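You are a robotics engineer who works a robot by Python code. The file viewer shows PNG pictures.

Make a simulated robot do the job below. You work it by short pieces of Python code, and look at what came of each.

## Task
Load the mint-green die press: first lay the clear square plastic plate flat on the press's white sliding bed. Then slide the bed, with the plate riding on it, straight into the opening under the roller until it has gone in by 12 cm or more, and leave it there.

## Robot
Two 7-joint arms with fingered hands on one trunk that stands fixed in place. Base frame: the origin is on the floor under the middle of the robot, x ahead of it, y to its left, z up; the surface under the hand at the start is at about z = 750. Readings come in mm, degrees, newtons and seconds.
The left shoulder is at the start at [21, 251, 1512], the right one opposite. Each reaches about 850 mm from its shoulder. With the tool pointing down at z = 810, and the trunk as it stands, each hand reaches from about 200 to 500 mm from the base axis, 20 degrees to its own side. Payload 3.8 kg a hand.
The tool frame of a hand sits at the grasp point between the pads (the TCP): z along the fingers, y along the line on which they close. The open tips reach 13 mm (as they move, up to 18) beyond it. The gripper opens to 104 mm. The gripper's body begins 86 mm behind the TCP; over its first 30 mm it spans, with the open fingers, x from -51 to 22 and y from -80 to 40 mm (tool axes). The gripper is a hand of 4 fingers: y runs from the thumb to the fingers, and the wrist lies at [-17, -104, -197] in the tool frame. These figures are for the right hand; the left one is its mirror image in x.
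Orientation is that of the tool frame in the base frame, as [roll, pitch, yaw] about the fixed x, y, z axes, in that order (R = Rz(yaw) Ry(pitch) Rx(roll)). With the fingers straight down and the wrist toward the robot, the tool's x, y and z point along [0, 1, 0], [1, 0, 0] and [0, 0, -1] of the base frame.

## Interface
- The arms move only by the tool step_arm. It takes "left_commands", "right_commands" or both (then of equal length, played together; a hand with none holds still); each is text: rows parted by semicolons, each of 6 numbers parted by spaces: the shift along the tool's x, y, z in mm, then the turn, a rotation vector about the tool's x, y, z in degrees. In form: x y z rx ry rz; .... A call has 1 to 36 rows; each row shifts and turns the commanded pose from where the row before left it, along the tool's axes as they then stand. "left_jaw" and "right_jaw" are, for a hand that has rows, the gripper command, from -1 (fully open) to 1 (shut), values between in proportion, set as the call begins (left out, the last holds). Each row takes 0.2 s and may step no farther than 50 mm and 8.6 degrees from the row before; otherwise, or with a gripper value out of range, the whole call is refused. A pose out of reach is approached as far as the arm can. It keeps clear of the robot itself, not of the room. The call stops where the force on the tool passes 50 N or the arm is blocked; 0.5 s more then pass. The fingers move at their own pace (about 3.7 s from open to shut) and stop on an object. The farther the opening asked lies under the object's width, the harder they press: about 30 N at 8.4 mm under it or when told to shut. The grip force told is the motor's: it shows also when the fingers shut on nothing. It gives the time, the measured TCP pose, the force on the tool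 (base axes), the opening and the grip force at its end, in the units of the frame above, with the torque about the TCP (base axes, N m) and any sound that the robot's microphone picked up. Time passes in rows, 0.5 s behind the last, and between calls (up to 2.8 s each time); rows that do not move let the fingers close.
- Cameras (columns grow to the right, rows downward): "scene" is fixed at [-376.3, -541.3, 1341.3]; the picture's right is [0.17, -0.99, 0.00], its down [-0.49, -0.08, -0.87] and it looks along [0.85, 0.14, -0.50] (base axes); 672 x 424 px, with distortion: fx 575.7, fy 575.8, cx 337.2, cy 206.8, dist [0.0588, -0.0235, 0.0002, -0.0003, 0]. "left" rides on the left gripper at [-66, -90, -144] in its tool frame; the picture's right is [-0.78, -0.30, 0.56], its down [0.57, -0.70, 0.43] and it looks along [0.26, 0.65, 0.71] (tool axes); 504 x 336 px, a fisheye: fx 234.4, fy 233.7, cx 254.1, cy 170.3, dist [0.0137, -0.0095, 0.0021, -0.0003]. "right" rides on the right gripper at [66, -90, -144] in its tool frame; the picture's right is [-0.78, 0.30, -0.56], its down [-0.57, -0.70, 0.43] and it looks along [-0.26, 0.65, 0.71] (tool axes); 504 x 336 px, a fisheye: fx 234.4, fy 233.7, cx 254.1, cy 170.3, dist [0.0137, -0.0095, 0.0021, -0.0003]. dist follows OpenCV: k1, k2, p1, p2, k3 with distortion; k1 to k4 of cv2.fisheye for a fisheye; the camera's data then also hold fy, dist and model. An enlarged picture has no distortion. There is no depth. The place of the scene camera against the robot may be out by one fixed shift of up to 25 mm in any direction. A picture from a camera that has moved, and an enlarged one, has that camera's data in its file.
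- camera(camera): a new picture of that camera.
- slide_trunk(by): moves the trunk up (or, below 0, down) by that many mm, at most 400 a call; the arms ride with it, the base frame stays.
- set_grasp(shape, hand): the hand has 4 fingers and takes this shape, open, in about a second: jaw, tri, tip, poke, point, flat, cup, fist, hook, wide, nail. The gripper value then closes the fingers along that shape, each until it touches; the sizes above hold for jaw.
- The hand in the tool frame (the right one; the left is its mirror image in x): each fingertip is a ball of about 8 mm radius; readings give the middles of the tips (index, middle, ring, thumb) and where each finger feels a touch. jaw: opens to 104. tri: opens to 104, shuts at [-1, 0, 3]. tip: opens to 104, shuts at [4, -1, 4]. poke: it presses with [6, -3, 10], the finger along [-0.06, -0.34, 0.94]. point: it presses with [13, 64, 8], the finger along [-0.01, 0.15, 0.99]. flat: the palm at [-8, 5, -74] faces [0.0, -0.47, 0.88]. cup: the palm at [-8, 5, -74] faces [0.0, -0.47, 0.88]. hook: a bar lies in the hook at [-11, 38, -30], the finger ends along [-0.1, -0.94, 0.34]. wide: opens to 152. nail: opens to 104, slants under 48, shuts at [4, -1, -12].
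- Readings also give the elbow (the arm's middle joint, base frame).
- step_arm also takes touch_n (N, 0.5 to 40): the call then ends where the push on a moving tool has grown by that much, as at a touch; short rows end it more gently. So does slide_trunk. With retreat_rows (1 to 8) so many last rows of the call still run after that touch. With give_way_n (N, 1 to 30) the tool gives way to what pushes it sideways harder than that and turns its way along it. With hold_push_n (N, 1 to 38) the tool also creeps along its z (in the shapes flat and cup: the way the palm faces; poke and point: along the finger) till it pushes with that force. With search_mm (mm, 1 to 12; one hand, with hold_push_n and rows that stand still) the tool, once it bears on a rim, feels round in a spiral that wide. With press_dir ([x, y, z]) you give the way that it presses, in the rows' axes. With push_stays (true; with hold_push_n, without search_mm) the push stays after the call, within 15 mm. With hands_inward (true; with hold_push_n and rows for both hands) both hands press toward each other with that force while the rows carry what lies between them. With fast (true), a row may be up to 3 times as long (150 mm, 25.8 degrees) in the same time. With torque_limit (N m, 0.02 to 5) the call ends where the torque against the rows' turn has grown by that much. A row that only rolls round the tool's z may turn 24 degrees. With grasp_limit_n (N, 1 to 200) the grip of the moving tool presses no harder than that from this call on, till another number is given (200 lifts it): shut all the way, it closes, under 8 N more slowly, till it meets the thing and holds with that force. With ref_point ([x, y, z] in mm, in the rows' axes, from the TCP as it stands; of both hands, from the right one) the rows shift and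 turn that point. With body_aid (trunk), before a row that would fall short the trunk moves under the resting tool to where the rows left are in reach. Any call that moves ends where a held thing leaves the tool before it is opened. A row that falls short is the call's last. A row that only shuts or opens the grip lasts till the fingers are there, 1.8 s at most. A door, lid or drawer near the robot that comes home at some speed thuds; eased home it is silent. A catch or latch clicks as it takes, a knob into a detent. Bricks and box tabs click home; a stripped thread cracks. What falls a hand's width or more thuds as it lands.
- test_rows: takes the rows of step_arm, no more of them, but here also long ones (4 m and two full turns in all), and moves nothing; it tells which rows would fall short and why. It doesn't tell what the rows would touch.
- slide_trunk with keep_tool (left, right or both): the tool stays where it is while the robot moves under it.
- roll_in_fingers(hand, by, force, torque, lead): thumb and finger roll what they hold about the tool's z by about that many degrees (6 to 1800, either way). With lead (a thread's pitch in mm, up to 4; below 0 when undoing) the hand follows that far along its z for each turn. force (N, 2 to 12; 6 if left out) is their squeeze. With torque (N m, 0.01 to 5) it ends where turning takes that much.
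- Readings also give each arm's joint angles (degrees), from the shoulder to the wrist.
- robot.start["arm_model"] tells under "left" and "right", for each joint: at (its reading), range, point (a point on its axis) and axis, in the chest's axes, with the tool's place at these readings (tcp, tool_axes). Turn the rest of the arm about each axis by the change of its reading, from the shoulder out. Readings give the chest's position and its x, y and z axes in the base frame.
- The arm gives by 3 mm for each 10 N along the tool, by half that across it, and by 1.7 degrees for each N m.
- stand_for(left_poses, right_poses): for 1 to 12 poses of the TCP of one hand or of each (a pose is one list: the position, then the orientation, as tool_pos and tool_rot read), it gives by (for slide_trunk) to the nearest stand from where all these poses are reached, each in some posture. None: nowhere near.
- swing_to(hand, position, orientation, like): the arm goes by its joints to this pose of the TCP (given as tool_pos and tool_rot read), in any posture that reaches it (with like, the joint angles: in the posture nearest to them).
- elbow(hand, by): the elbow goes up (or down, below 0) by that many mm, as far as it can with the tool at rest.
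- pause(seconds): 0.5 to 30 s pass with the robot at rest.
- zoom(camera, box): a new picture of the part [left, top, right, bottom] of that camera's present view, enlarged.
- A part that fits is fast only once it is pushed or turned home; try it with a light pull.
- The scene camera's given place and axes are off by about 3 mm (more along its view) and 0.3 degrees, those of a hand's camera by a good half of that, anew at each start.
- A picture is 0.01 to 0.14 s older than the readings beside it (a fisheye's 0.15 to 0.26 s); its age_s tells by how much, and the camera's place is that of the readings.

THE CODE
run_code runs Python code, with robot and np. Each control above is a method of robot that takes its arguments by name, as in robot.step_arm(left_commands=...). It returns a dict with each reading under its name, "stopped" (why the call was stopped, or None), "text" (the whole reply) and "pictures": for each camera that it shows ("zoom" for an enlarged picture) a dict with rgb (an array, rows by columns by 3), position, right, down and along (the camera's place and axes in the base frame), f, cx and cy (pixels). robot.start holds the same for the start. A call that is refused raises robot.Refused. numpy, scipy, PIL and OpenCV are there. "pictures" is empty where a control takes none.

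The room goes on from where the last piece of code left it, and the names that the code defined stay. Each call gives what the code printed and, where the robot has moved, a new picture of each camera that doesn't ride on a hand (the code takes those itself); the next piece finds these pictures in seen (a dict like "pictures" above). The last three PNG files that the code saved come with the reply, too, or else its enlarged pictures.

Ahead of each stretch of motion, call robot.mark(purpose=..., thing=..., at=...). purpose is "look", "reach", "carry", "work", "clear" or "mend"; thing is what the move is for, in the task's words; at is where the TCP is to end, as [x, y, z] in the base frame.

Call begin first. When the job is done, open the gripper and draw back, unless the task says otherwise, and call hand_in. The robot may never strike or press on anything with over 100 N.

Request:
begin()

```text
The code runs in /workdir/runs/start0.
time: 0.0
left_tool_pos: [295.1, -44.4, 1013.2]
left_tool_rot: [-179.9, -0.1, 90.0]
left_contact_force: [-0.2, -0.4, 0.7]
left_wrist_torque: [0.03, 0.02, 0.0]
left_gripper_width: 103.8
left_gripper_force: 0.0
left_shape: jaw
left_fingertips: [[-11.2, 59.2, 2.9], [10.9, 60.4, 4.2], [34.1, 60.2, -0.5], [-0.5, -59.6, 1.0]]
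left_joint angles: [1.1, 1.3, -59.9, 100.4, -30.3, -80.8, 60.0]
left_elbow: [43.1, 229.5, 1191.4]
right_tool_pos: [346.3, -360.2, 1052.5]
right_tool_rot: [-180.0, 0.0, 90.0]
right_contact_force: [-0.3, 0.8, -0.2]
right_wrist_torque: [0.03, -0.04, 0.0]
right_gripper_width: 104.2
right_gripper_force: 0.0
right_shape: jaw
right_fingertips: [[11.5, 58.8, 3.6], [-11.3, 60.2, 3.9], [-35.1, 59.3, 0.1], [-0.5, -60.6, 1.3]]
right_joint angles: [-20.7, 51.1, -9.5, 119.5, 20.1, -51.6, 37.1]
right_elbow: [-24.9, -498.2, 1309.6]
trunk travel left (down, up): [-662.0, 94.0]
chest position: [2.4, -1.9, 1511.5]
chest axes: [[1.0, -0.0004, -0.003], [0.0004, 1.0, 0.0014], [0.003, -0.0014, 1.0]]
at 0 s; pictures: scene
```

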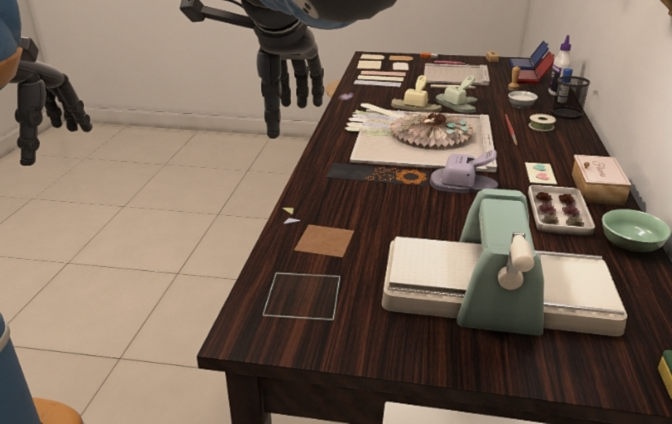

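```python
from PIL import Image
import cv2
print(robot.start.keys())
s=robot.start['pictures']['scene']
print({k:v for k,v in s.items() if k!='rgb'})
print(robot.start['arm_model'])
z1=robot.zoom(camera='scene',box=[240,210,400,340])
z2=robot.zoom(camera='scene',box=[360,170,650,360])
for z in (z1,z2):
    p=z['pictures']['zoom']; print({k:v for k,v in p.items() if k!='rgb'},p['rgb'].shape)
```

```text
dict_keys(['stopped', 'text', 'time', 'left_tool_pos', 'left_tool_rot', 'left_contact_force', 'left_wrist_torque', 'left_gripper_width', 'left_gripper_force', 'left_shape', 'left_fingertips', 'left_joint angles', 'left_elbow', 'right_tool_pos', 'right_tool_rot', 'right_contact_force', 'right_wrist_torque', 'right_gripper_width', 'right_gripper_force', 'right_shape', 'right_fingertips', 'right_joint angles', 'right_elbow', 'trunk travel left (down, up)', 'chest position', 'chest axes', 'pictures', 'arm_model'])
{'position': array([-376.3, -541.3, 1341.3]), 'right': array([ 0.1667, -0.986 ,  0.    ]), 'down': array([-0.4911, -0.083 , -0.8671]), 'along': array([ 0.855 ,  0.1445, -0.4981]), 'f': 575.7, 'cx': 337.2, 'cy': 206.8, 'fy': 575.8, 'dist': array([ 0.0588, -0.0235,  0.0002, -0.0003,  0.    ]), 'model': 'radial', 'age_s': 0.039}
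{'left': {'at': [1.13, 1.34, -59.9, 100.42, -30.34, -80.79, 59.99], 'range': [[-66.0, 170.0], [-23.0, 147.0], [-147.0, 147.0], [2.0, 144.0], [-164.0, 164.0], [-115.0, 115.0], [-172.0, 172.0]], 'point': [[18.3, 183.7, 0.6], [18.3, 252.7, 0.5], [20.4, 254.9, -96.2], [39.9, 234.3, -322.0], [89.8, 148.9, -334.8], [189.0, -24.1, -299.9], [222.2, -24.2, -343.7]], 'axis': [[0.0, -1.0, 0.0014], [0.9998, 0.0, 0.0208], [-0.0208, -0.0221, 0.9995], [-0.8647, -0.5015, -0.0291], [-0.4898, 0.8546, -0.1722], [-0.6901, -0.5008, -0.5225], [-0.6043, 0.0015, 0.7968]], 'slides': [False, False, False, False, False, False, False], 'tcp': [294.0, -41.2, -496.1], 'tool_axes': [[0.0003, 1.0, -0.0017], [1.0, -0.0003, 0.0031], [0.0031, -0.0017, -1.0]]}, 'right': {'at': [-20.72, 51.05, -9.5, 119.47, 20.06, -51.57, 37.07], 'range': [[-66.0, 170.0], [-23.0, 147.0], [-147.0, 147.0], [2.0, 144.0], [-164.0, 164.0], [-115.0, 115.0], [-172.0, 172.0]], 'point': [[18.3, -179.6, 1.1], [18.3, -248.6, 1.2], [-3.1, -323.9, -55.6], [-27.2, -496.5, -202.0], [63.0, -470.1, -235.2], [239.7, -374.4, -259.2], [273.0, -374.4, -303.1]], 'axis': [[0.0, -1.0, 0.0014], [-0.9357, 0.0005, 0.3528], [-0.2218, -0.7785, -0.5871], [0.425, -0.6191, 0.6604], [0.8731, 0.4728, -0.1187], [0.4811, -0.7966, 0.366], [0.6042, -0.0012, -0.7968]], 'slides': [False, False, False, False, False, False, False], 'tcp': [344.7, -357.9, -455.5], 'tool_axes': [[-0.0009, 1.0, -0.0022], [1.0, 0.001, 0.003], [0.003, -0.0022, -1.0]]}}
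{'position': array([-376.3, -541.3, 1341.3]), 'right': array([ 0.1667, -0.986 ,  0.    ]), 'down': array([-0.4911, -0.083 , -0.8671]), 'along': array([ 0.855 ,  0.1445, -0.4981]), 'f': 1877.6, 'cx': 391.7, 'cy': -10.6, 'age_s': 0.039} (422, 672, 3)
{'position': array([-376.3, -541.3, 1341.3]), 'right': array([ 0.1667, -0.986 ,  0.    ]), 'down': array([-0.4911, -0.083 , -0.8671]), 'along': array([ 0.855 ,  0.1445, -0.4981]), 'f': 1284.2, 'cx': -33.3, 'cy': 82.1, 'age_s': 0.039} (422, 672, 3)
at 0 s; pictures: 002_zoom.png, 003_zoom.png
```

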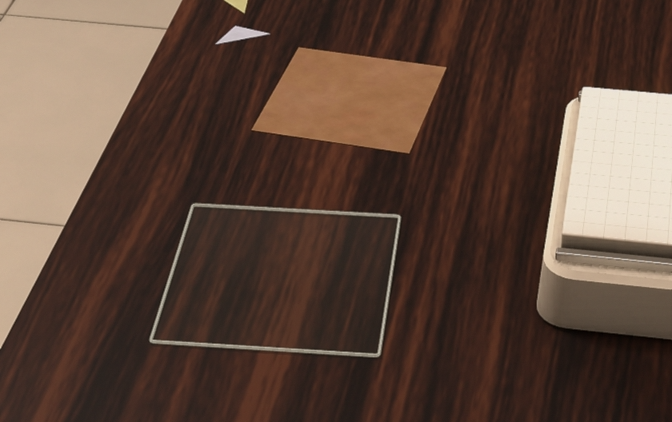

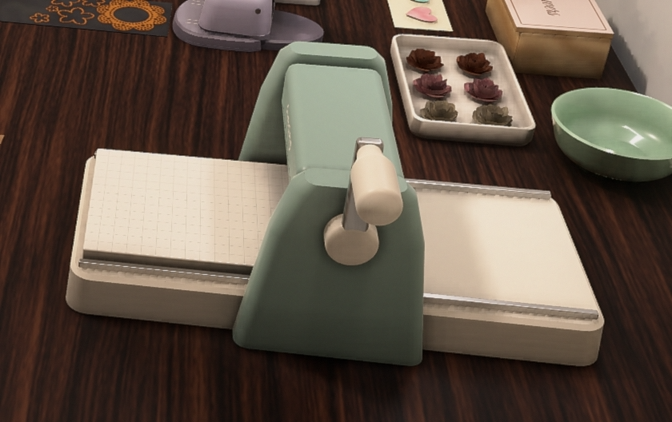

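```python
def ray(p,u,v):
    fx=p['f']; fy=p.get('fy',fx)
    if 'dist' in p:
        K=np.array([[fx,0,p['cx']],[0,fy,p['cy']],[0,0,1.]])
        pts=np.array([[[u,v]]],float)
        if p['model']=='radial': n=cv2.undistortPoints(pts,K,np.array(p['dist']))[0,0]
        else: n=cv2.fisheye.undistortPoints(pts,K,np.array(p['dist'],float).reshape(4,1))[0,0]
    else: n=np.array([(u-p['cx'])/fx,(v-p['cy'])/fy])
    d=p['right']*n[0]+p['down']*n[1]+p['along']
    return np.array(p['position'],float),d/np.linalg.norm(d)
def onz(p,u,v,z):
    o,d=ray(p,u,v); return o+d*(z-o[2])/d[2]
def proj(p,P):
    P=np.atleast_2d(np.array(P,float))-p['position']
    c=np.stack([P@p['right'],P@p['down'],P@p['along']],1)
    fx=p['f']; fy=p.get('fy',fx)
    K=np.array([[fx,0,p['cx']],[0,fy,p['cy']],[0,0,1.]])
    if 'dist' in p:
        if p['model']=='radial': return cv2.projectPoints(c,np.zeros(3),np.zeros(3),K,np.array(p['dist']))[0][:,0]
        return cv2.fisheye.projectPoints(c[None],np.zeros(3),np.zeros(3),K,np.array(p['dist'],float).reshape(4,1))[0][0]
    return np.stack([fx*c[:,0]/c[:,2]+p['cx'],fy*c[:,1]/c[:,2]+p['cy']],1)
np.set_printoptions(precision=1,suppress=True)
p1=z1['pictures']['zoom'];p2=z2['pictures']['zoom']
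C=[onz(p1,*uv,752) for uv in [(192,205),(400,215),(380,355),(151,341)]]
for i in range(4): print(C[i],np.linalg.norm(C[i]-C[(i+1)%4]))
print('table',[onz(s,*uv,750) for uv in [(198,356),(356,52),(530,57),(672,385)]])
print('press base',[onz(p2,*uv,750) for uv in [(68,305),(234,345),(422,365),(598,364)]])
for z in (780,790,800): print('bed',[onz(p2,*uv,z) for uv in [(97,149),(83,250),(252,264),(285,164)]])
cl=robot.camera(camera='left')['pictures']['left'];cr=robot.camera(camera='right')['pictures']['right']
Image.fromarray(cl['rgb']).resize((1008,672),Image.LANCZOS).save('l.png');Image.fromarray(cr['rgb']).resize((1008,672),Image.LANCZOS).save('r.png')
print({k:v for k,v in cr.items() if k!='rgb'})
```

```text
[ 393.6 -304.8  752. ] 109.54166500600313
[ 403.3 -413.9  752. ] 109.82709257233053
[ 293.8 -422.5  752. ] 109.32967143259805
[ 285.4 -313.5  752. ] 108.54761815620448
table [array([ 188.3, -246.3,  750. ]), array([1829.5, -241.9,  750. ]), array([1856.7, -888.7,  750. ]), array([ 246.1, -885.4,  750. ])]
press base [array([ 337.4, -493.6,  750. ]), array([ 314.4, -609.3,  750. ]), array([ 315.2, -733. ,  750. ]), array([ 335.9, -849.2,  750. ])]
bed [array([ 498.1, -499.8,  780. ]), array([ 363.5, -500.6,  780. ]), array([ 367.2, -619.3,  780. ]), array([ 501., -648.,  780.])]
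bed [array([ 482.5, -500.6,  790. ]), array([ 350.3, -501.3,  790. ]), array([ 354. , -617.9,  790. ]), array([ 485.4, -646.1,  790. ])]
bed [array([ 467. , -501.3,  800. ]), array([ 337.1, -502. ,  800. ]), array([ 340.7, -616.5,  800. ]), array([ 469.8, -644.2,  800. ])]
{'position': array([ 257.7, -295.5, 1196.4]), 'right': array([ 0.3, -0.8,  0.6]), 'down': array([-0.7, -0.6, -0.4]), 'along': array([ 0.6, -0.3, -0.7]), 'f': 234.4, 'cx': 254.1, 'cy': 170.3, 'fy': 233.7, 'dist': array([ 0., -0.,  0., -0.]), 'model': 'fisheye', 'age_s': 0.176}
at 0 s; pictures: l.png, r.png
```

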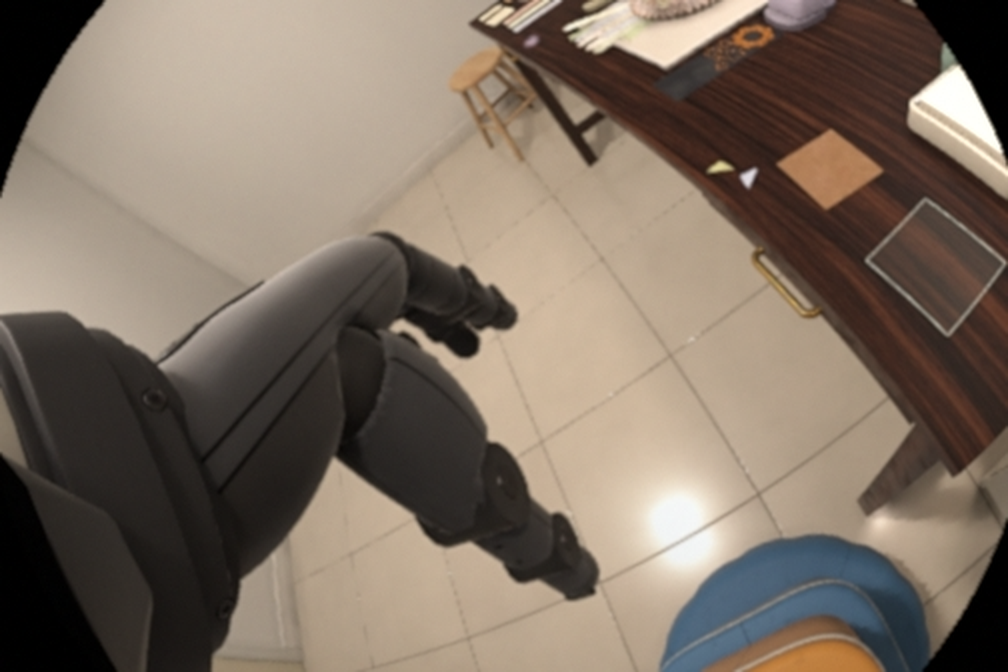

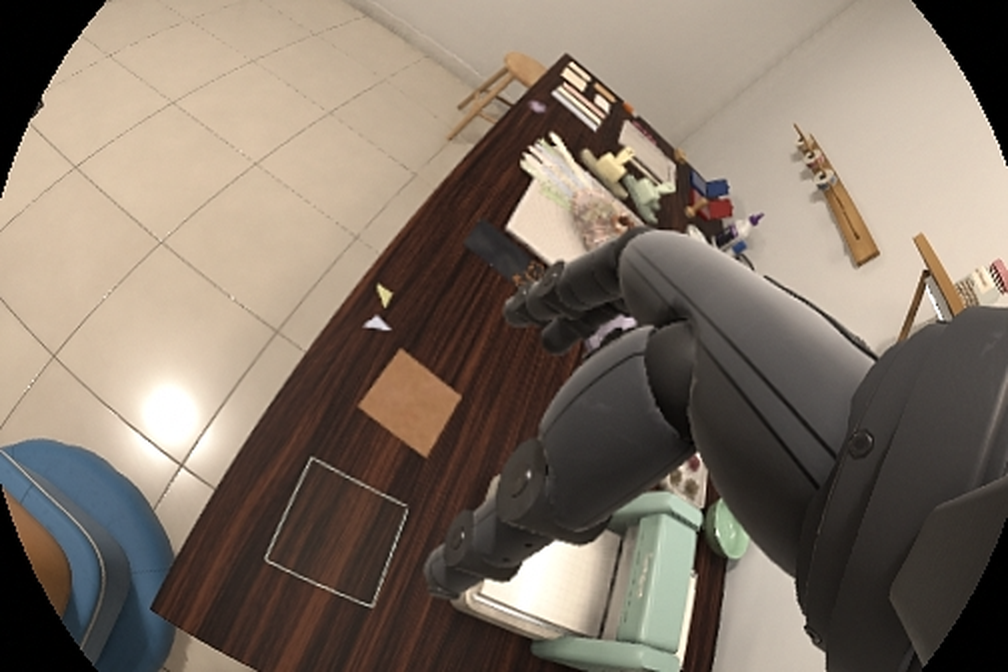

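```python
def Z(cam,box,name=None,sc=1.5):
    p=robot.zoom(camera=cam,box=box)['pictures']['zoom']
    if name:
        im=Image.fromarray(p['rgb']); im.resize((int(im.width*sc),int(im.height*sc)),Image.LANCZOS).save(name)
    print(name,p['rgb'].shape,p['f'])
    return p
za=Z('scene',[255,265,350,325],'a.png',2)
zb=Z('scene',[375,225,500,325],'b.png',2)
zc=Z('right',[120,220,220,310],'c.png',2)
```

```text
a.png (422, 672, 3) 4069.0
b.png (422, 672, 3) 2436.7
c.png (504, 504, 3) 845.1
at 0 s; pictures: a.png, b.png, c.png
```

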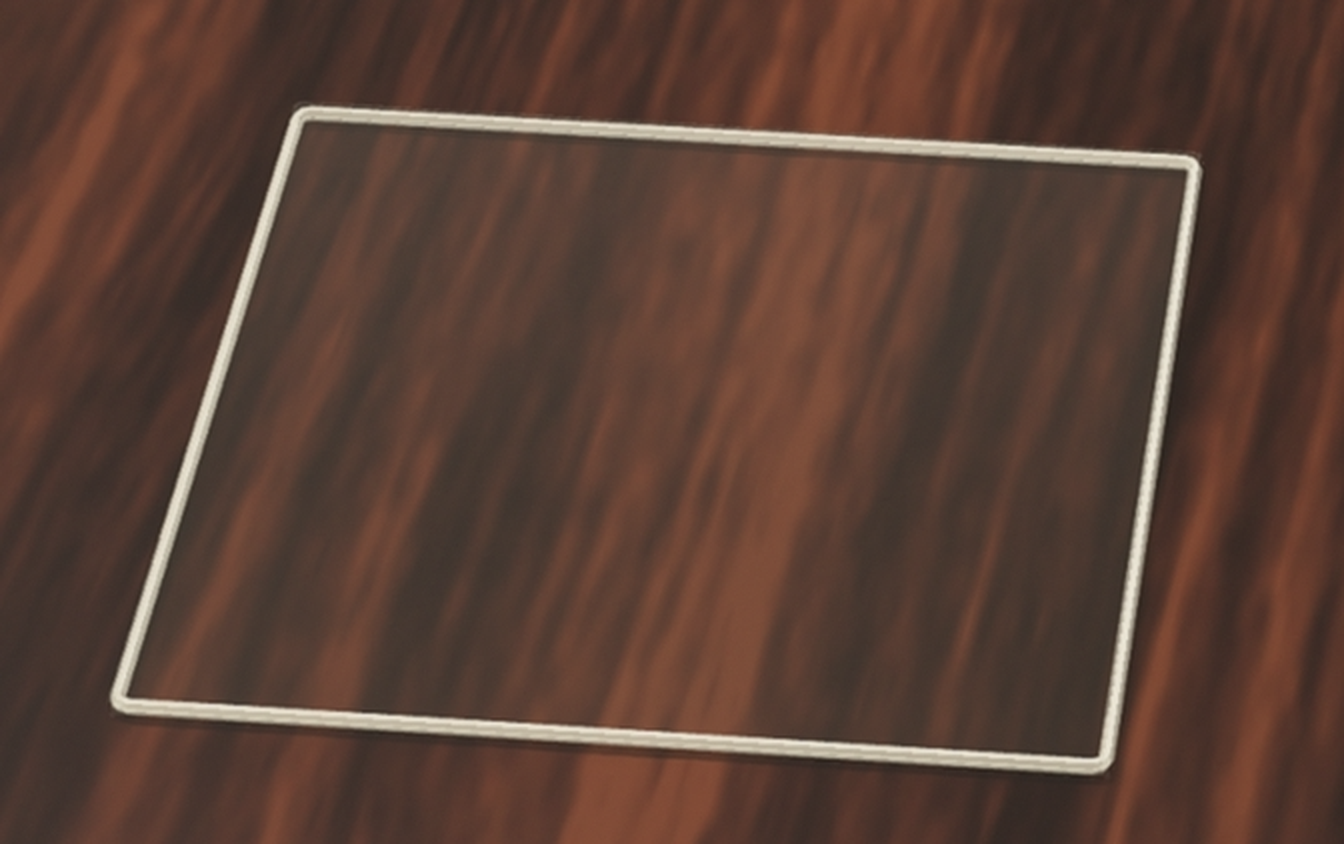

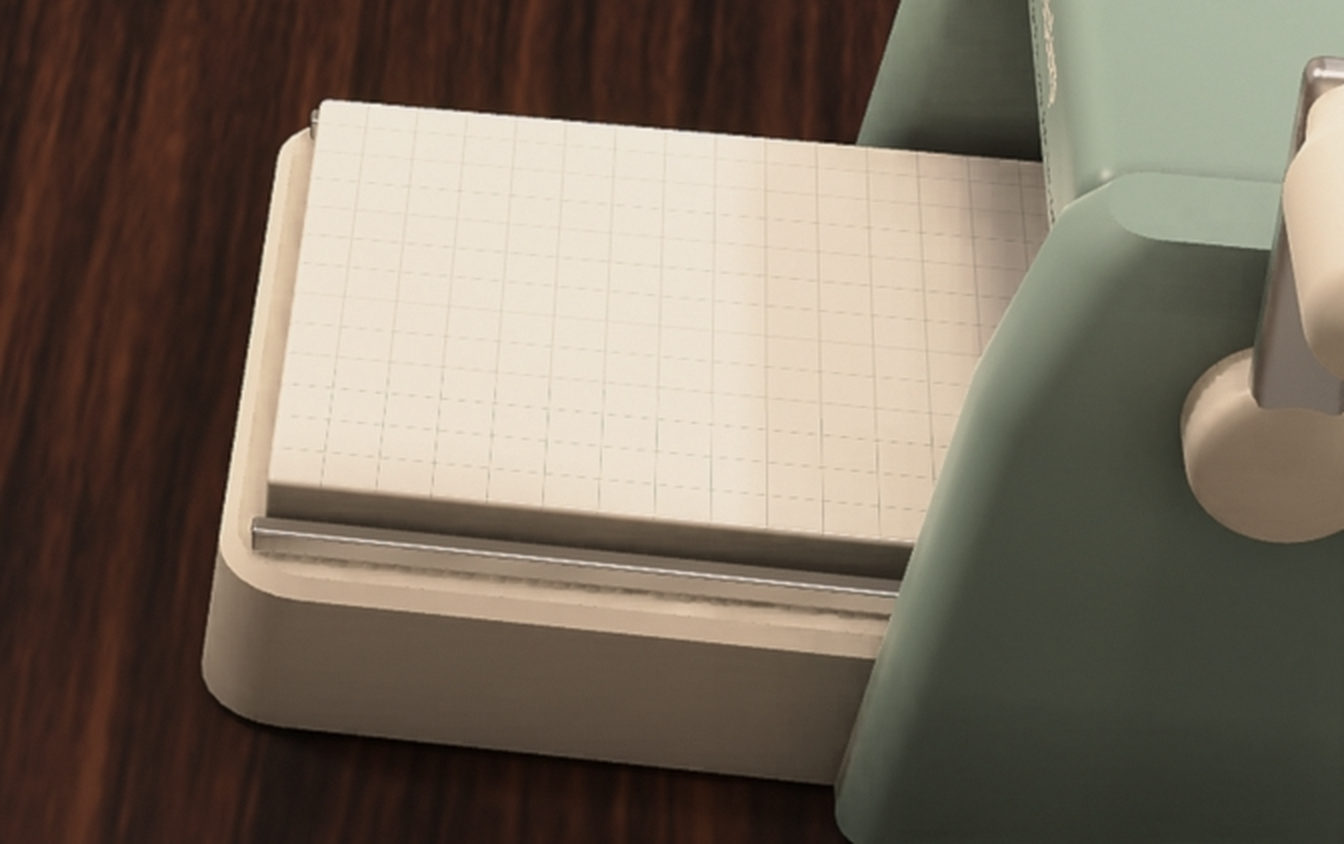

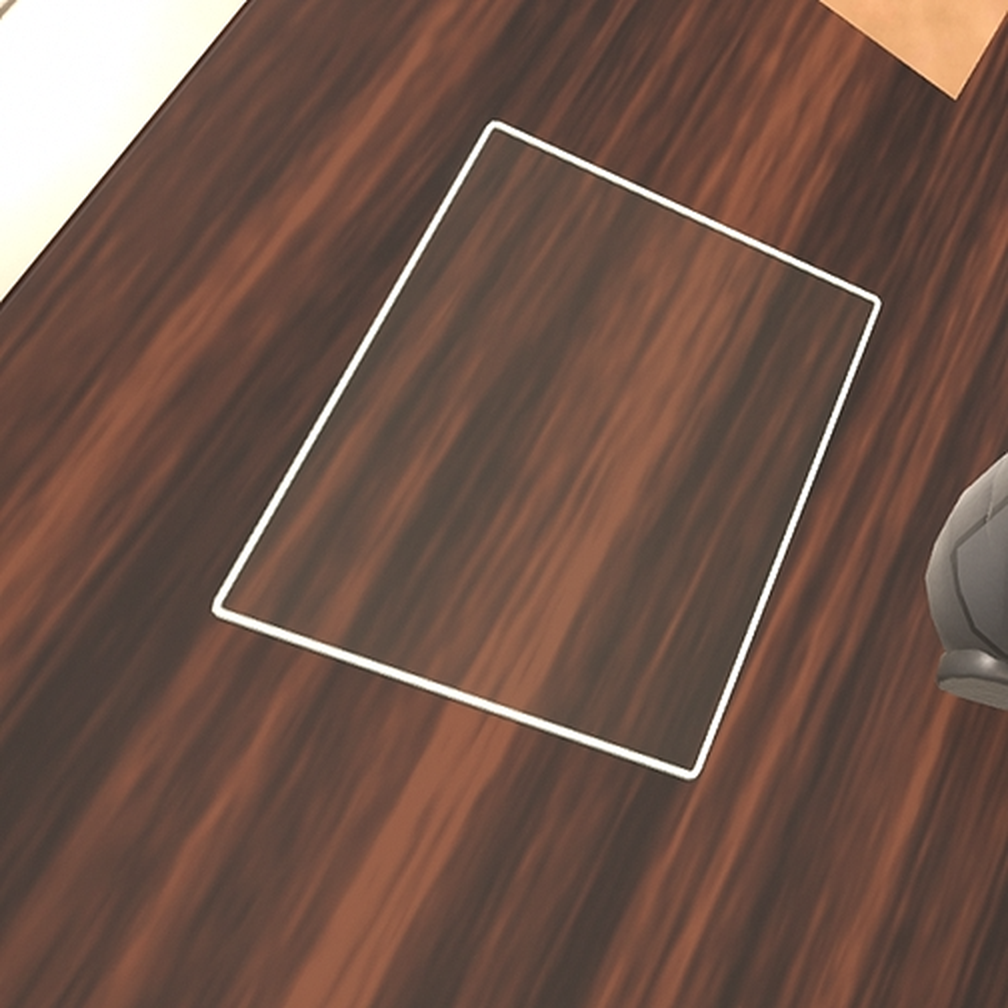

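```python
zd=Z('left',[420,85,504,175],'a.png',2)
ze=Z('left',[420,10,504,110],'b.png',2)
zf=Z('right',[210,225,370,336],'c.png',2)
```

```text
a.png (504, 504, 3) 231.4
b.png (504, 504, 3) 276.1
c.png (504, 504, 3) 564.3
at 0 s; pictures: a.png, b.png, c.png
```

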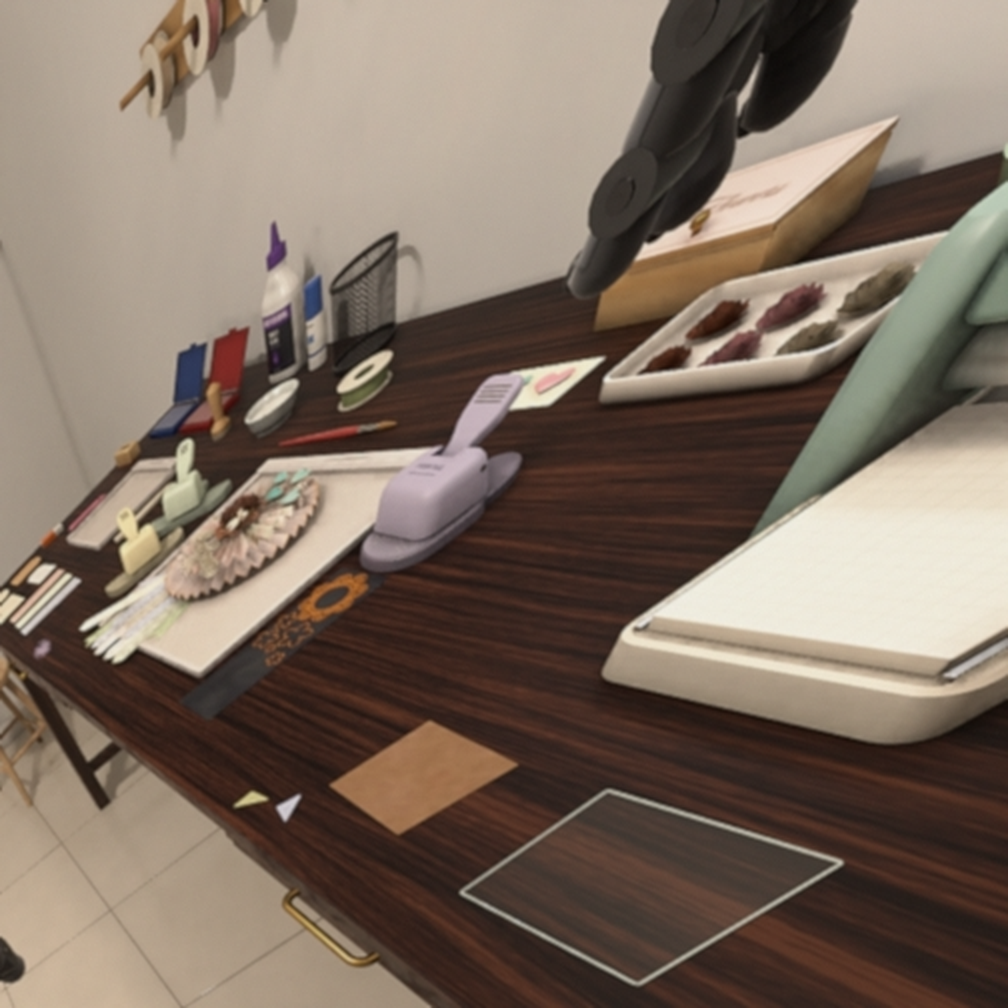

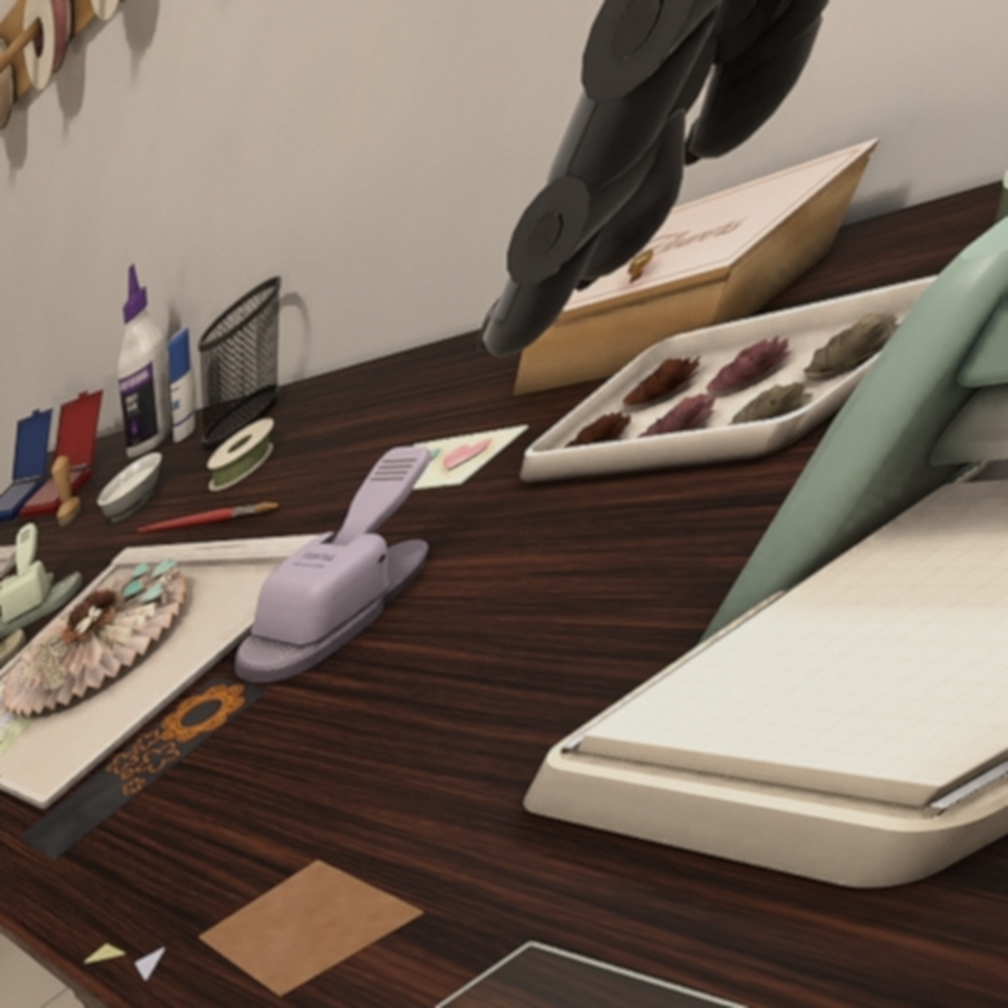

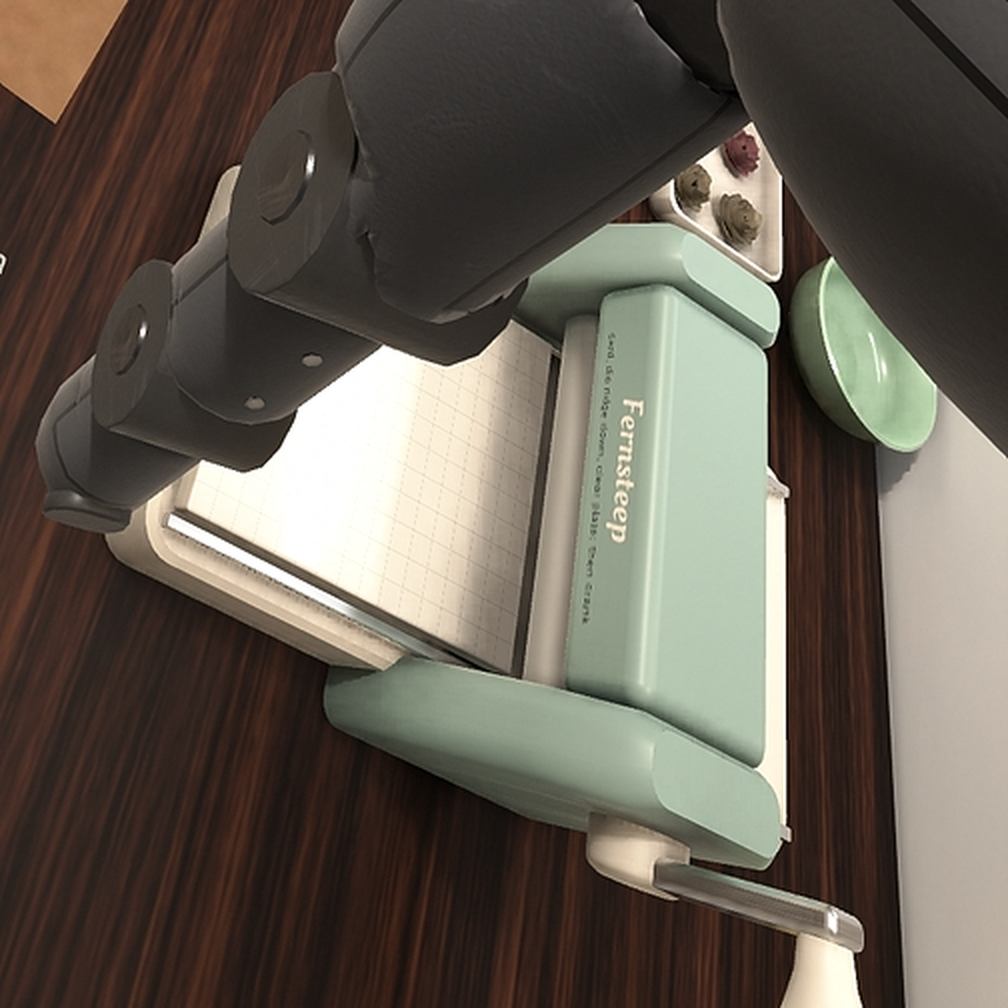

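```python
def tri(obs):
    A=np.zeros((3,3));b=np.zeros(3);R=[]
    for p,u,v in obs:
        o,d=ray(p,u,v);M=np.eye(3)-np.outer(d,d);A+=M;b+=M@o;R.append((o,M))
    X=np.linalg.solve(A,b);return X,np.array([np.linalg.norm(M@(X-o)) for o,M in R])
h=lambda p,u,v:(p,(u+.5)/2-.5,(v+.5)/2-.5)
S=[(301,113),(1194,162),(1104,767),(118,706)];Rr=[(493,124),(879,301),(695,776),(216,609)];L=[(463,892),(609,791),(841,862),(638,984)]
for a,b,c in zip(S,Rr,L):
    print(tri([h(zc,*b),h(zd,*c)]),tri([h(za,*a),h(zc,*b),h(zd,*c)]))
print('kraft')
for a,b,c in zip([(298,47),(446,67),(409,153),(251,130)],[(400,348),(462,397),(428,458),(358,405)],[(331,785),(430,721),(517,765),(398,833)]):
    print(tri([h(cr,*b),h(zd,*c)]),tri([(p1,*a),h(cr,*b),h(zd,*c)]))
print('bed')
print(tri([h(zb,322,100),h(ze,581,736)]))
print(tri([h(zb,269,483),h(ze,937,787),h(zf,186,508)]),tri([h(ze,937,787),h(zf,186,508)]))
print('table corner',tri([(s,198,356),h(cr,151,607),h(cl,958,472)]))
print([onz(*h(cr,*uv),750) for uv in [(151,607),(275,385),(370,268)]])
print([onz(*h(zc,*uv),750) for uv in [(0,303),(248,0)]])
```

```text
(array([ 389.2, -324.9,  747.7]), array([1.9, 1.9])) (array([ 381.3, -316.6,  764.8]), array([7.2, 8. , 1.5]))
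(array([ 398.2, -434.6,  745. ]), array([2.2, 2.2])) (array([ 389.4, -421.2,  764.8]), array([5.7, 7.7, 2.5]))
(array([ 289.6, -442.9,  744.1]), array([1.4, 1.4])) (array([ 285.8, -429.5,  762.4]), array([6.7, 7.7, 1.3]))
(array([ 281.4, -333.2,  745.2]), array([1.3, 1.3])) (array([ 277.8, -324.3,  761.9]), array([7.9, 8.1, 0.7]))
kraft
(array([ 550.1, -343.4,  752.5]), array([2.7, 2.7])) (array([ 537.8, -336.1,  767.1]), array([5.1, 6.7, 2.5]))
(array([ 546.7, -436. ,  747.3]), array([2.5, 2.5])) (array([ 531.8, -423.7,  766. ]), array([4.4, 6.9, 3. ]))
(array([ 460.2, -431.7,  741.1]), array([2., 2.])) (array([ 447. , -417.1,  763.8]), array([5.7, 8.1, 2.8]))
(array([ 463.1, -336.4,  751.3]), array([2.3, 2.3])) (array([ 454. , -329.1,  764.8]), array([6.5, 7.1, 1.6]))
bed
(array([ 457.4, -501.9,  806.2]), array([0.2, 0.2]))
(array([ 335.4, -506.5,  804.8]), array([4.7, 2.1, 6.6])) (array([ 341.3, -523.2,  787.3]), array([1.4, 1.4]))
table corner (array([ 185.2, -256.8,  755.7]), array([7.9, 7.5, 0.7]))
[array([ 187.8, -263.2,  750. ]), array([ 432. , -254.1,  750. ]), array([ 624.3, -259.3,  750. ])]
[array([ 313.3, -262.4,  750. ]), array([ 387.8, -262.1,  750. ])]
at 0 s; pictures: none, as the robot has not moved
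```

```python
from scipy.optimize import least_squares
from scipy.spatial.transform import Rotation as Rot
def adj(p,c):
    q=dict(p);R=Rot.from_rotvec(np.radians(c[3:6])).as_matrix()
    q['position']=np.array(p['position'])+c[:3]
    for k in('right','down','along'): q[k]=R@p[k]
    return q
pts={}
for i,(a,b,c) in enumerate(zip(S,Rr,L)): pts['P%d'%i]=[(0,h(za,*a)),(1,h(zc,*b)),(2,h(zd,*c))]
for i,(a,b,c) in enumerate(zip([(298,47),(446,67),(409,153),(251,130)],[(400,348),(462,397),(428,458),(358,405)],[(331,785),(430,721),(517,765),(398,833)])):
    pts['K%d'%i]=[(0,(p1,*a)),(1,h(cr,*b)),(2,h(zd,*c))]
pts['K2'][1]=(1,h(zc,956,99))
pts['Bfar']=[(0,h(zb,322,100)),(2,h(ze,581,736))]
pts['Bnear']=[(0,h(zb,269,483)),(2,h(ze,937,787)),(1,h(zf,186,508))]
pts['T']=[(0,(s,198,356)),(1,h(cr,151,607)),(2,h(cl,958,472))]
names=list(pts)
def res(x):
    cams=x[:18].reshape(3,6);X=x[18:].reshape(-1,3);r=[]
    for n,P in zip(names,X):
        for ci,(p,u,v) in pts[n]:
            r+=list((proj(adj(p,cams[ci]),P)[0]-[u,v])/0.7)
        if n[0] in 'KT': r.append((P[2]-750)/1.5)
        if n[0]=='P': r.append((P[2]-753)/1.5)
    r+=list(cams[0,:3]/15)+list(cams[0,3:]/.3)+list(cams[1:,:3].ravel()/2)+list(cams[1:,3:].ravel()/.25)
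    return np.array(r)
x0=np.r_[np.zeros(18),np.concatenate([tri([o for _,o in pts[n]])[0] for n in names])]
sol=least_squares(res,x0);cams=sol.x[:18].reshape(3,6);X=dict(zip(names,sol.x[18:].reshape(-1,3)))
np.set_printoptions(precision=2,suppress=True)
print(sol.cost,cams);[print(n,X[n]) for n in names]
zg=Z('scene',[440,180,570,340],'a.png',2)
zh=Z('scene',[240,40,340,145],'b.png',2)
zi=Z('right',[285,250,335,330],'c.png',2)
```

```text
9.082004280898133 [[  3.64 -14.82  -2.53   0.03   0.23  -0.11]
 [ -0.5    0.45  -1.05   0.03   0.14  -0.11]
 [  0.44  -0.19   1.29  -0.09  -0.03   0.15]]
P0 [ 387.41 -323.74  752.73]
P1 [ 395.56 -430.93  752.56]
P2 [ 288.31 -438.71  752.38]
P3 [ 280.5  -331.41  752.41]
K0 [ 551.34 -344.62  750.83]
K1 [ 544.05 -434.33  750.69]
K2 [ 454.79 -426.69  750.55]
K3 [ 462.66 -336.92  750.53]
Bfar [ 469.01 -517.61  794.05]
Bnear [ 339.34 -518.01  794.35]
T [ 186.14 -262.66  749.21]
a.png (422, 672, 3) 1527.2
b.png (422, 672, 3) 2330.6
c.png (504, 504, 3) 1018.8
at 0 s; pictures: a.png, b.png, c.png
```

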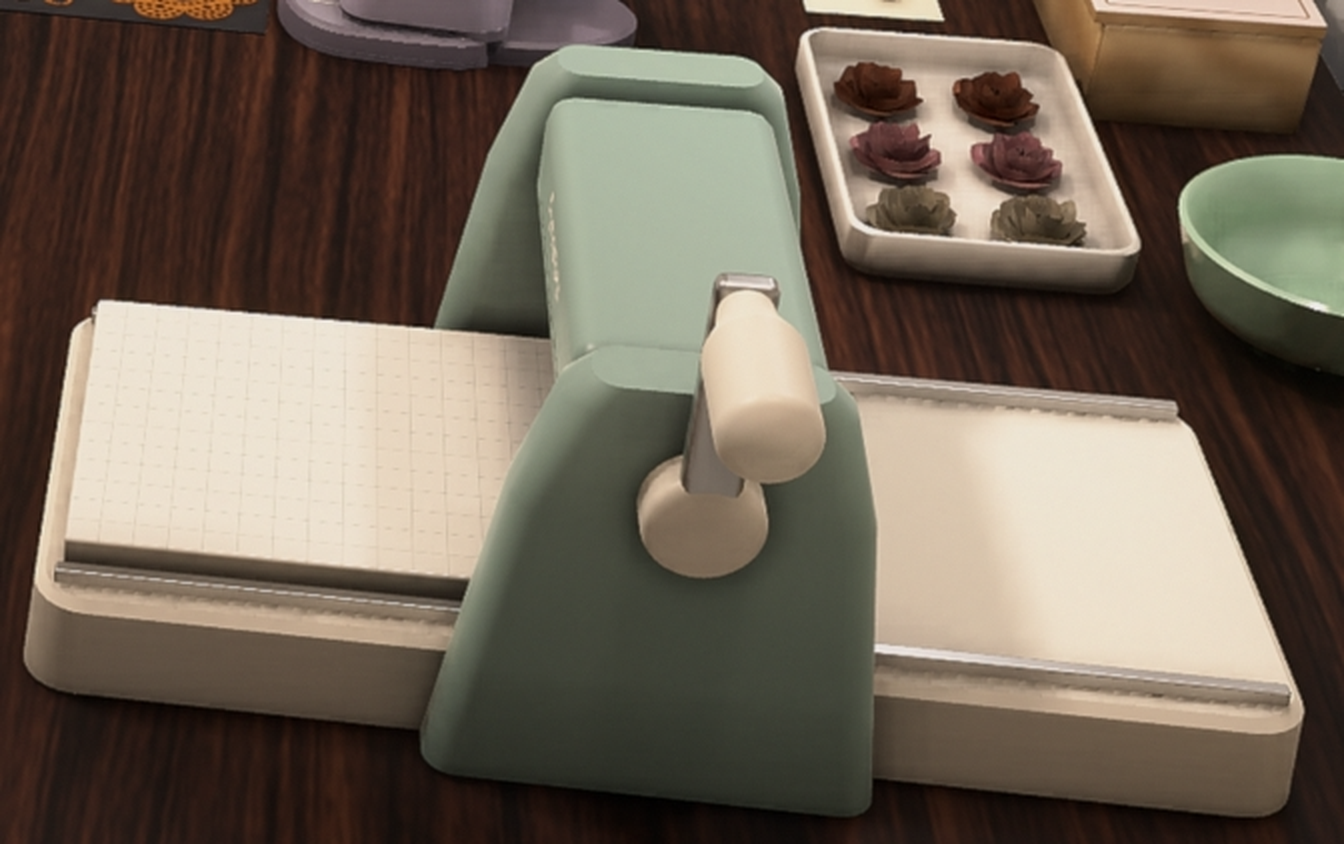

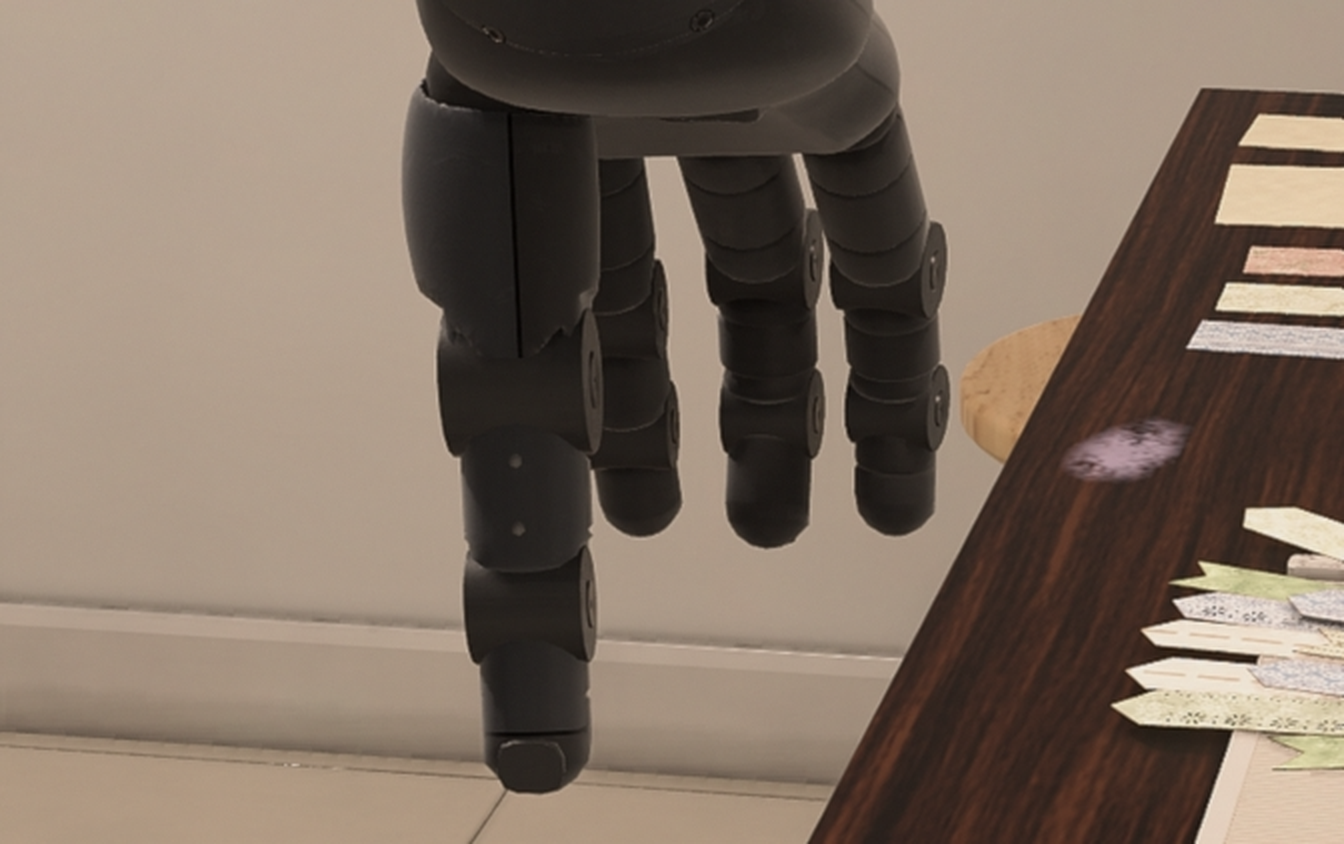

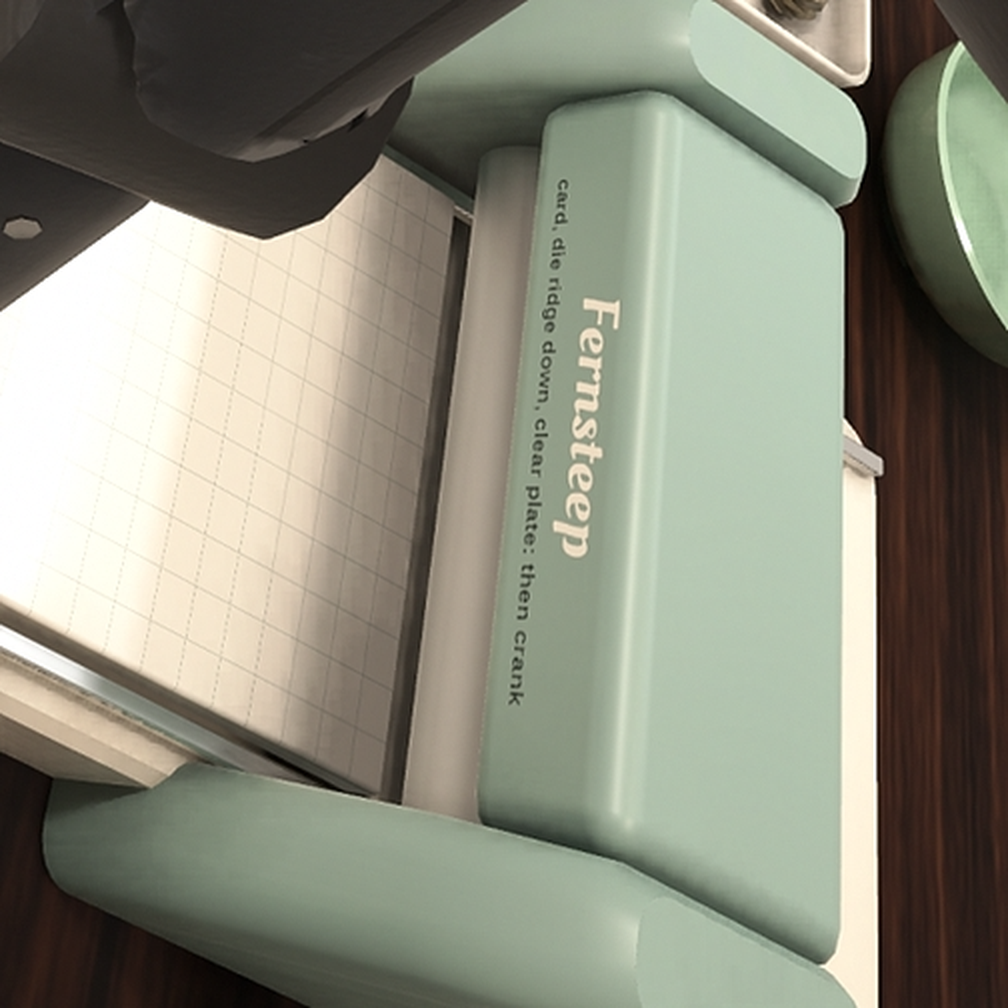

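```python
AS=lambda p:adj(p,cams[0]);AR=lambda p:adj(p,cams[1]);AL=lambda p:adj(p,cams[2])
print('bed edges',[onz(*h(AS(zb),*uv),794) for uv in [(322,100),(1040,161),(269,483),(912,545)]])
print('bed front',[onz(*h(AR(zi),*uv),794) for uv in [(453,203),(386,795)]])
print('housing near top corner',tri([h(AS(zg),579,349),h(AR(zi),626,823)]))
print('housing far top corner',tri([h(AS(zg),556,103),h(AR(zi),655,95)]))
print('crank top',tri([h(AS(zg),722,280),h(AR(zf),835,918)]))
print('rail near rear',tri([h(AS(zb),254,530),h(AR(zf),167,514)]))
print('rail far front',tri([h(AS(zg),1176,403),h(AR(zi),882,458)]))
print('base bottom',[onz(*h(AS(zg),*uv),750) for uv in [(24,655),(80,693),(420,727),(875,779),(1260,815)]])
print('base top',[onz(*h(AS(zg),*uv),780) for uv in [(35,582),(72,330),(85,612),(448,648),(875,694),(1270,733)]])
print('frame foot',[onz(*h(AS(zg),*uv),750) for uv in [(421,750),(450,775),(850,816),(872,800)]])
def Rm(rpy): return Rot.from_euler('xyz',rpy,degrees=True).as_matrix()
def rpy(R): return Rot.from_matrix(R).as_euler('xyz',degrees=True)
def rot(ax,d): return Rot.from_euler(ax,d,degrees=True).as_matrix()
R0=Rm([180,0,90])
Pc=np.mean([X['P%d'%i] for i in range(4)],0);print(Pc)
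for poses in ([[338,-381,760,180,0,94]],[[404,-580,805,180,0,90]],[[338,-381,760,180,0,94],[404,-580,805,180,0,90]]):
    print(robot.stand_for(right_poses=poses)['text'])
for yaw in (0,30,60,90):
  for tilt in (20,40):
    R=rot('x',-tilt)@Rm([180,0,yaw])
    print(yaw,tilt,R[:,2],robot.stand_for(right_poses=[[404,-500,790,*rpy(R)],[404,-645,790,*rpy(R)]])['text'])
```

```text
bed edges [array([ 469.07, -517.66,  794.  ]), array([ 470.14, -661.42,  794.  ]), array([ 339.89, -518.09,  794.  ]), array([ 340.63, -632.99,  794.  ])]
bed front [array([ 468.03, -676.79,  794.  ]), array([ 340.31, -679.67,  794.  ])]
housing near top corner (array([ 335.67, -653.49,  880.03]), array([1.49, 1.49]))
housing far top corner (array([ 474.12, -653.43,  877.43]), array([0.22, 0.22]))
crank top (array([ 295.15, -679.01,  929.31]), array([0.36, 0.36]))
rail near rear (array([ 336.28, -515.97,  785.7 ]), array([0.08, 0.08]))
rail far front (array([ 476.05, -855.01,  787.41]), array([0.32, 0.32]))
base bottom [array([ 340.01, -507.52,  750.  ]), array([ 325.51, -525.41,  750.  ]), array([ 326.63, -623.53,  750.  ]), array([ 325.27, -750.05,  750.  ]), array([ 327.55, -853.66,  750.  ])]
base top [array([ 337.11, -509.9 ,  780.  ]), array([ 471.54, -509.21,  780.  ]), array([ 325.68, -525.44,  780.  ]), array([ 326.4 , -628.32,  780.  ]), array([ 325.63, -744.97,  780.  ]), array([ 326.46, -849.16,  780.  ])]
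frame foot [array([ 316.66, -623.7 ,  750.  ]), array([ 307.33, -631.67,  750.  ]), array([ 308.48, -741.1 ,  750.  ]), array([ 316.19, -748.03,  750.  ])]
[ 337.94 -381.2   752.52]
by: -200.0
by: -300.0
by: -300.0
0 20 [ 0.   -0.34 -0.94] by: -300.0
0 40 [ 0.   -0.64 -0.77] by: -400.0
30 20 [ 0.   -0.34 -0.94] by: -300.0
30 40 [ 0.   -0.64 -0.77] by: -300.0
60 20 [ 0.   -0.34 -0.94] by: -300.0
60 40 [ 0.   -0.64 -0.77] by: -300.0
90 20 [ 0.   -0.34 -0.94] by: -300.0
90 40 [ 0.   -0.64 -0.77] by: -300.0
at 0 s; pictures: scene
```

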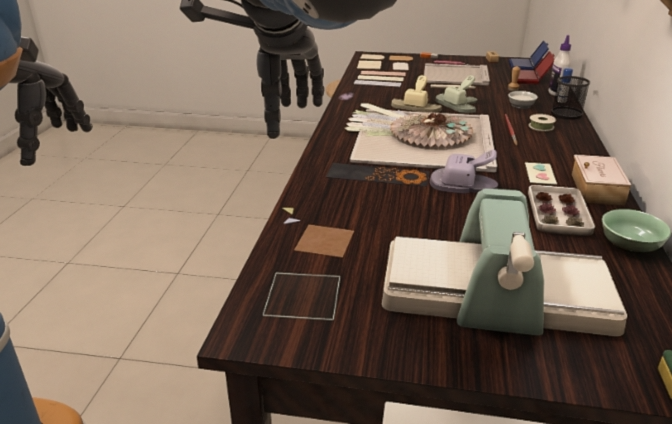

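```python
AM=robot.start['arm_model']['right']
at=np.array(AM['at']);rg=np.array(AM['range']);PT=np.array(AM['point']);AX=np.array(AM['axis'])
def fk(q,chest,cax=np.eye(3)):
    R=np.eye(3);t=np.zeros(3);J=[]
    for i in range(7):
        J.append(R@PT[i]+t)
        Ri=Rot.from_rotvec(AX[i]/np.linalg.norm(AX[i])*np.radians(q[i]-at[i])).as_matrix()
        t=R@(PT[i]-Ri@PT[i])+t;R=R@Ri
    C=np.array(cax).T
    return C@(R@np.array(AM['tcp'])+t)+chest,C@R@np.array(AM['tool_axes']).T,np.array(J)@C.T+chest
ch0=np.array(robot.start['chest position']);cax0=np.array(robot.start['chest axes'])
print(fk(at,ch0,cax0))
def ik(P,R,chest,q0=at,w=0.01):
    def f(q):
        p,r,_=fk(q,chest,cax0)
        return np.r_[p-P,np.degrees(Rot.from_matrix(r@R.T).as_rotvec())*3,(q-q0)*w]
    so=least_squares(f,np.clip(q0,rg[:,0]+3,rg[:,1]-3),bounds=(rg[:,0]+2,rg[:,1]-2))
    return so.x,np.linalg.norm(so.fun[:6]),fk(so.x,chest,cax0)[2]
np.set_printoptions(precision=1,suppress=True,linewidth=200)
for d in (240,270,300):
    ch=ch0-[0,0,d];print('trunk',d)
    q=at
    for n,P,R in [('grasp',[338,-381,760],Rm([180,0,94])),('place',[404,-578,805],R0),('above',[404,-578,825],R0),('push0',[404,-500,790],rot('x',-30)@Rm([180,0,70])),('push1',[404,-642,790],rot('x',-30)@Rm([180,0,70]))]:
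        q,e,J=ik(np.array(P),R,ch,q);print(n,q,round(e,1),'elbow',J[3],'wrist',J[5])
```

```text
(array([ 345.59, -359.3 , 1054.46]), array([[-0.,  1., -0.],
       [ 1.,  0., -0.],
       [-0.,  0., -1.]]), array([[  20.63, -181.51, 1512.29],
       [  20.6 , -250.51, 1512.3 ],
       [  -1.  , -325.72, 1455.46],
       [ -25.6 , -498.11, 1308.89],
       [  64.51, -471.7 , 1275.45],
       [ 241.17, -376.03, 1251.06],
       [ 274.34, -375.98, 1207.06]]))
trunk 240
grasp [-20.7  51.5 -13.6 108.3  22.1 -38.3  31.3] 0.0 elbow [ -25.6 -498.6 1069.5] wrist [ 235.  -405.1  956.6]
place [ -8.   58.1  -2.2  78.   69.5 -37.6 -14.9] 0.0 elbow [  25.7 -523.4 1098.2] wrist [ 299.5 -594.8 1001.6]
above [-10.2  60.3  -0.1  81.3  69.4 -38.9 -12. ] 0.0 elbow [  21.2 -530.5 1109.8] wrist [ 299.5 -594.8 1021.6]
push0 [ -9.2  25.1   1.   99.3 -21.2 -57.4  27.4] 0.0 elbow [   2.5 -387.4  979.5] wrist [ 300.1 -384.5  950.3]
push1 [ -7.1  39.1   6.2  81.7  -4.7 -41.6  23.9] 0.0 elbow [  18.5 -456.4 1022.5] wrist [ 300.1 -526.5  950.3]
trunk 270
grasp [-22.8  54.6 -10.4 113.7  23.9 -41.7  32.9] 0.0 elbow [ -27.2 -510.  1054.7] wrist [ 235.  -405.1  956.6]
place [-11.3  61.3   1.2  82.9  69.4 -39.7 -10.8] 0.0 elbow [  19.  -533.6 1085.2] wrist [ 299.5 -594.8 1001.6]
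above [-13.6  63.4   3.8  85.7  69.8 -41.   -8.5] 0.0 elbow [  15.5 -539.7 1096.9] wrist [ 299.5 -594.8 1021.6]
push0 [ -9.6  30.   -0.8 104.7 -17.4 -63.1  28.7] 0.0 elbow [   2.5 -411.3  961.9] wrist [ 300.1 -384.5  950.3]
push1 [ -9.3  43.1   6.3  87.4  -1.2 -46.1  24.9] 0.0 elbow [  11.5 -473.2 1007.5] wrist [ 300.1 -526.5  950.3]
trunk 300
grasp [-25.1  57.5  -6.7 118.7  26.2 -44.9  34.3] 0.0 elbow [ -27.7 -520.6 1040.5] wrist [ 235.  -405.1  956.6]
place [-14.7  64.    5.7  87.   69.7 -42.2  -7.7] 0.0 elbow [  13.5 -541.4 1070.4] wrist [ 299.5 -594.8 1001.6]
above [-17.1  65.8   8.9  89.5  70.3 -43.8  -6. ] 0.0 elbow [  10.5 -546.3 1081.1] wrist [ 299.5 -594.8 1021.6]
push0 [ -9.6  34.1  -1.3 109.7 -13.8 -68.3  29.1] 0.0 elbow [   4.7 -430.4  943.6] wrist [ 300.1 -384.5  950.3]
push1 [-11.1  46.3   7.7  92.4   2.2 -50.2  24.7] 0.0 elbow [   6.6 -486.2  990.8] wrist [ 300.1 -526.5  950.3]
at 0 s; pictures: none, as the robot has not moved
```

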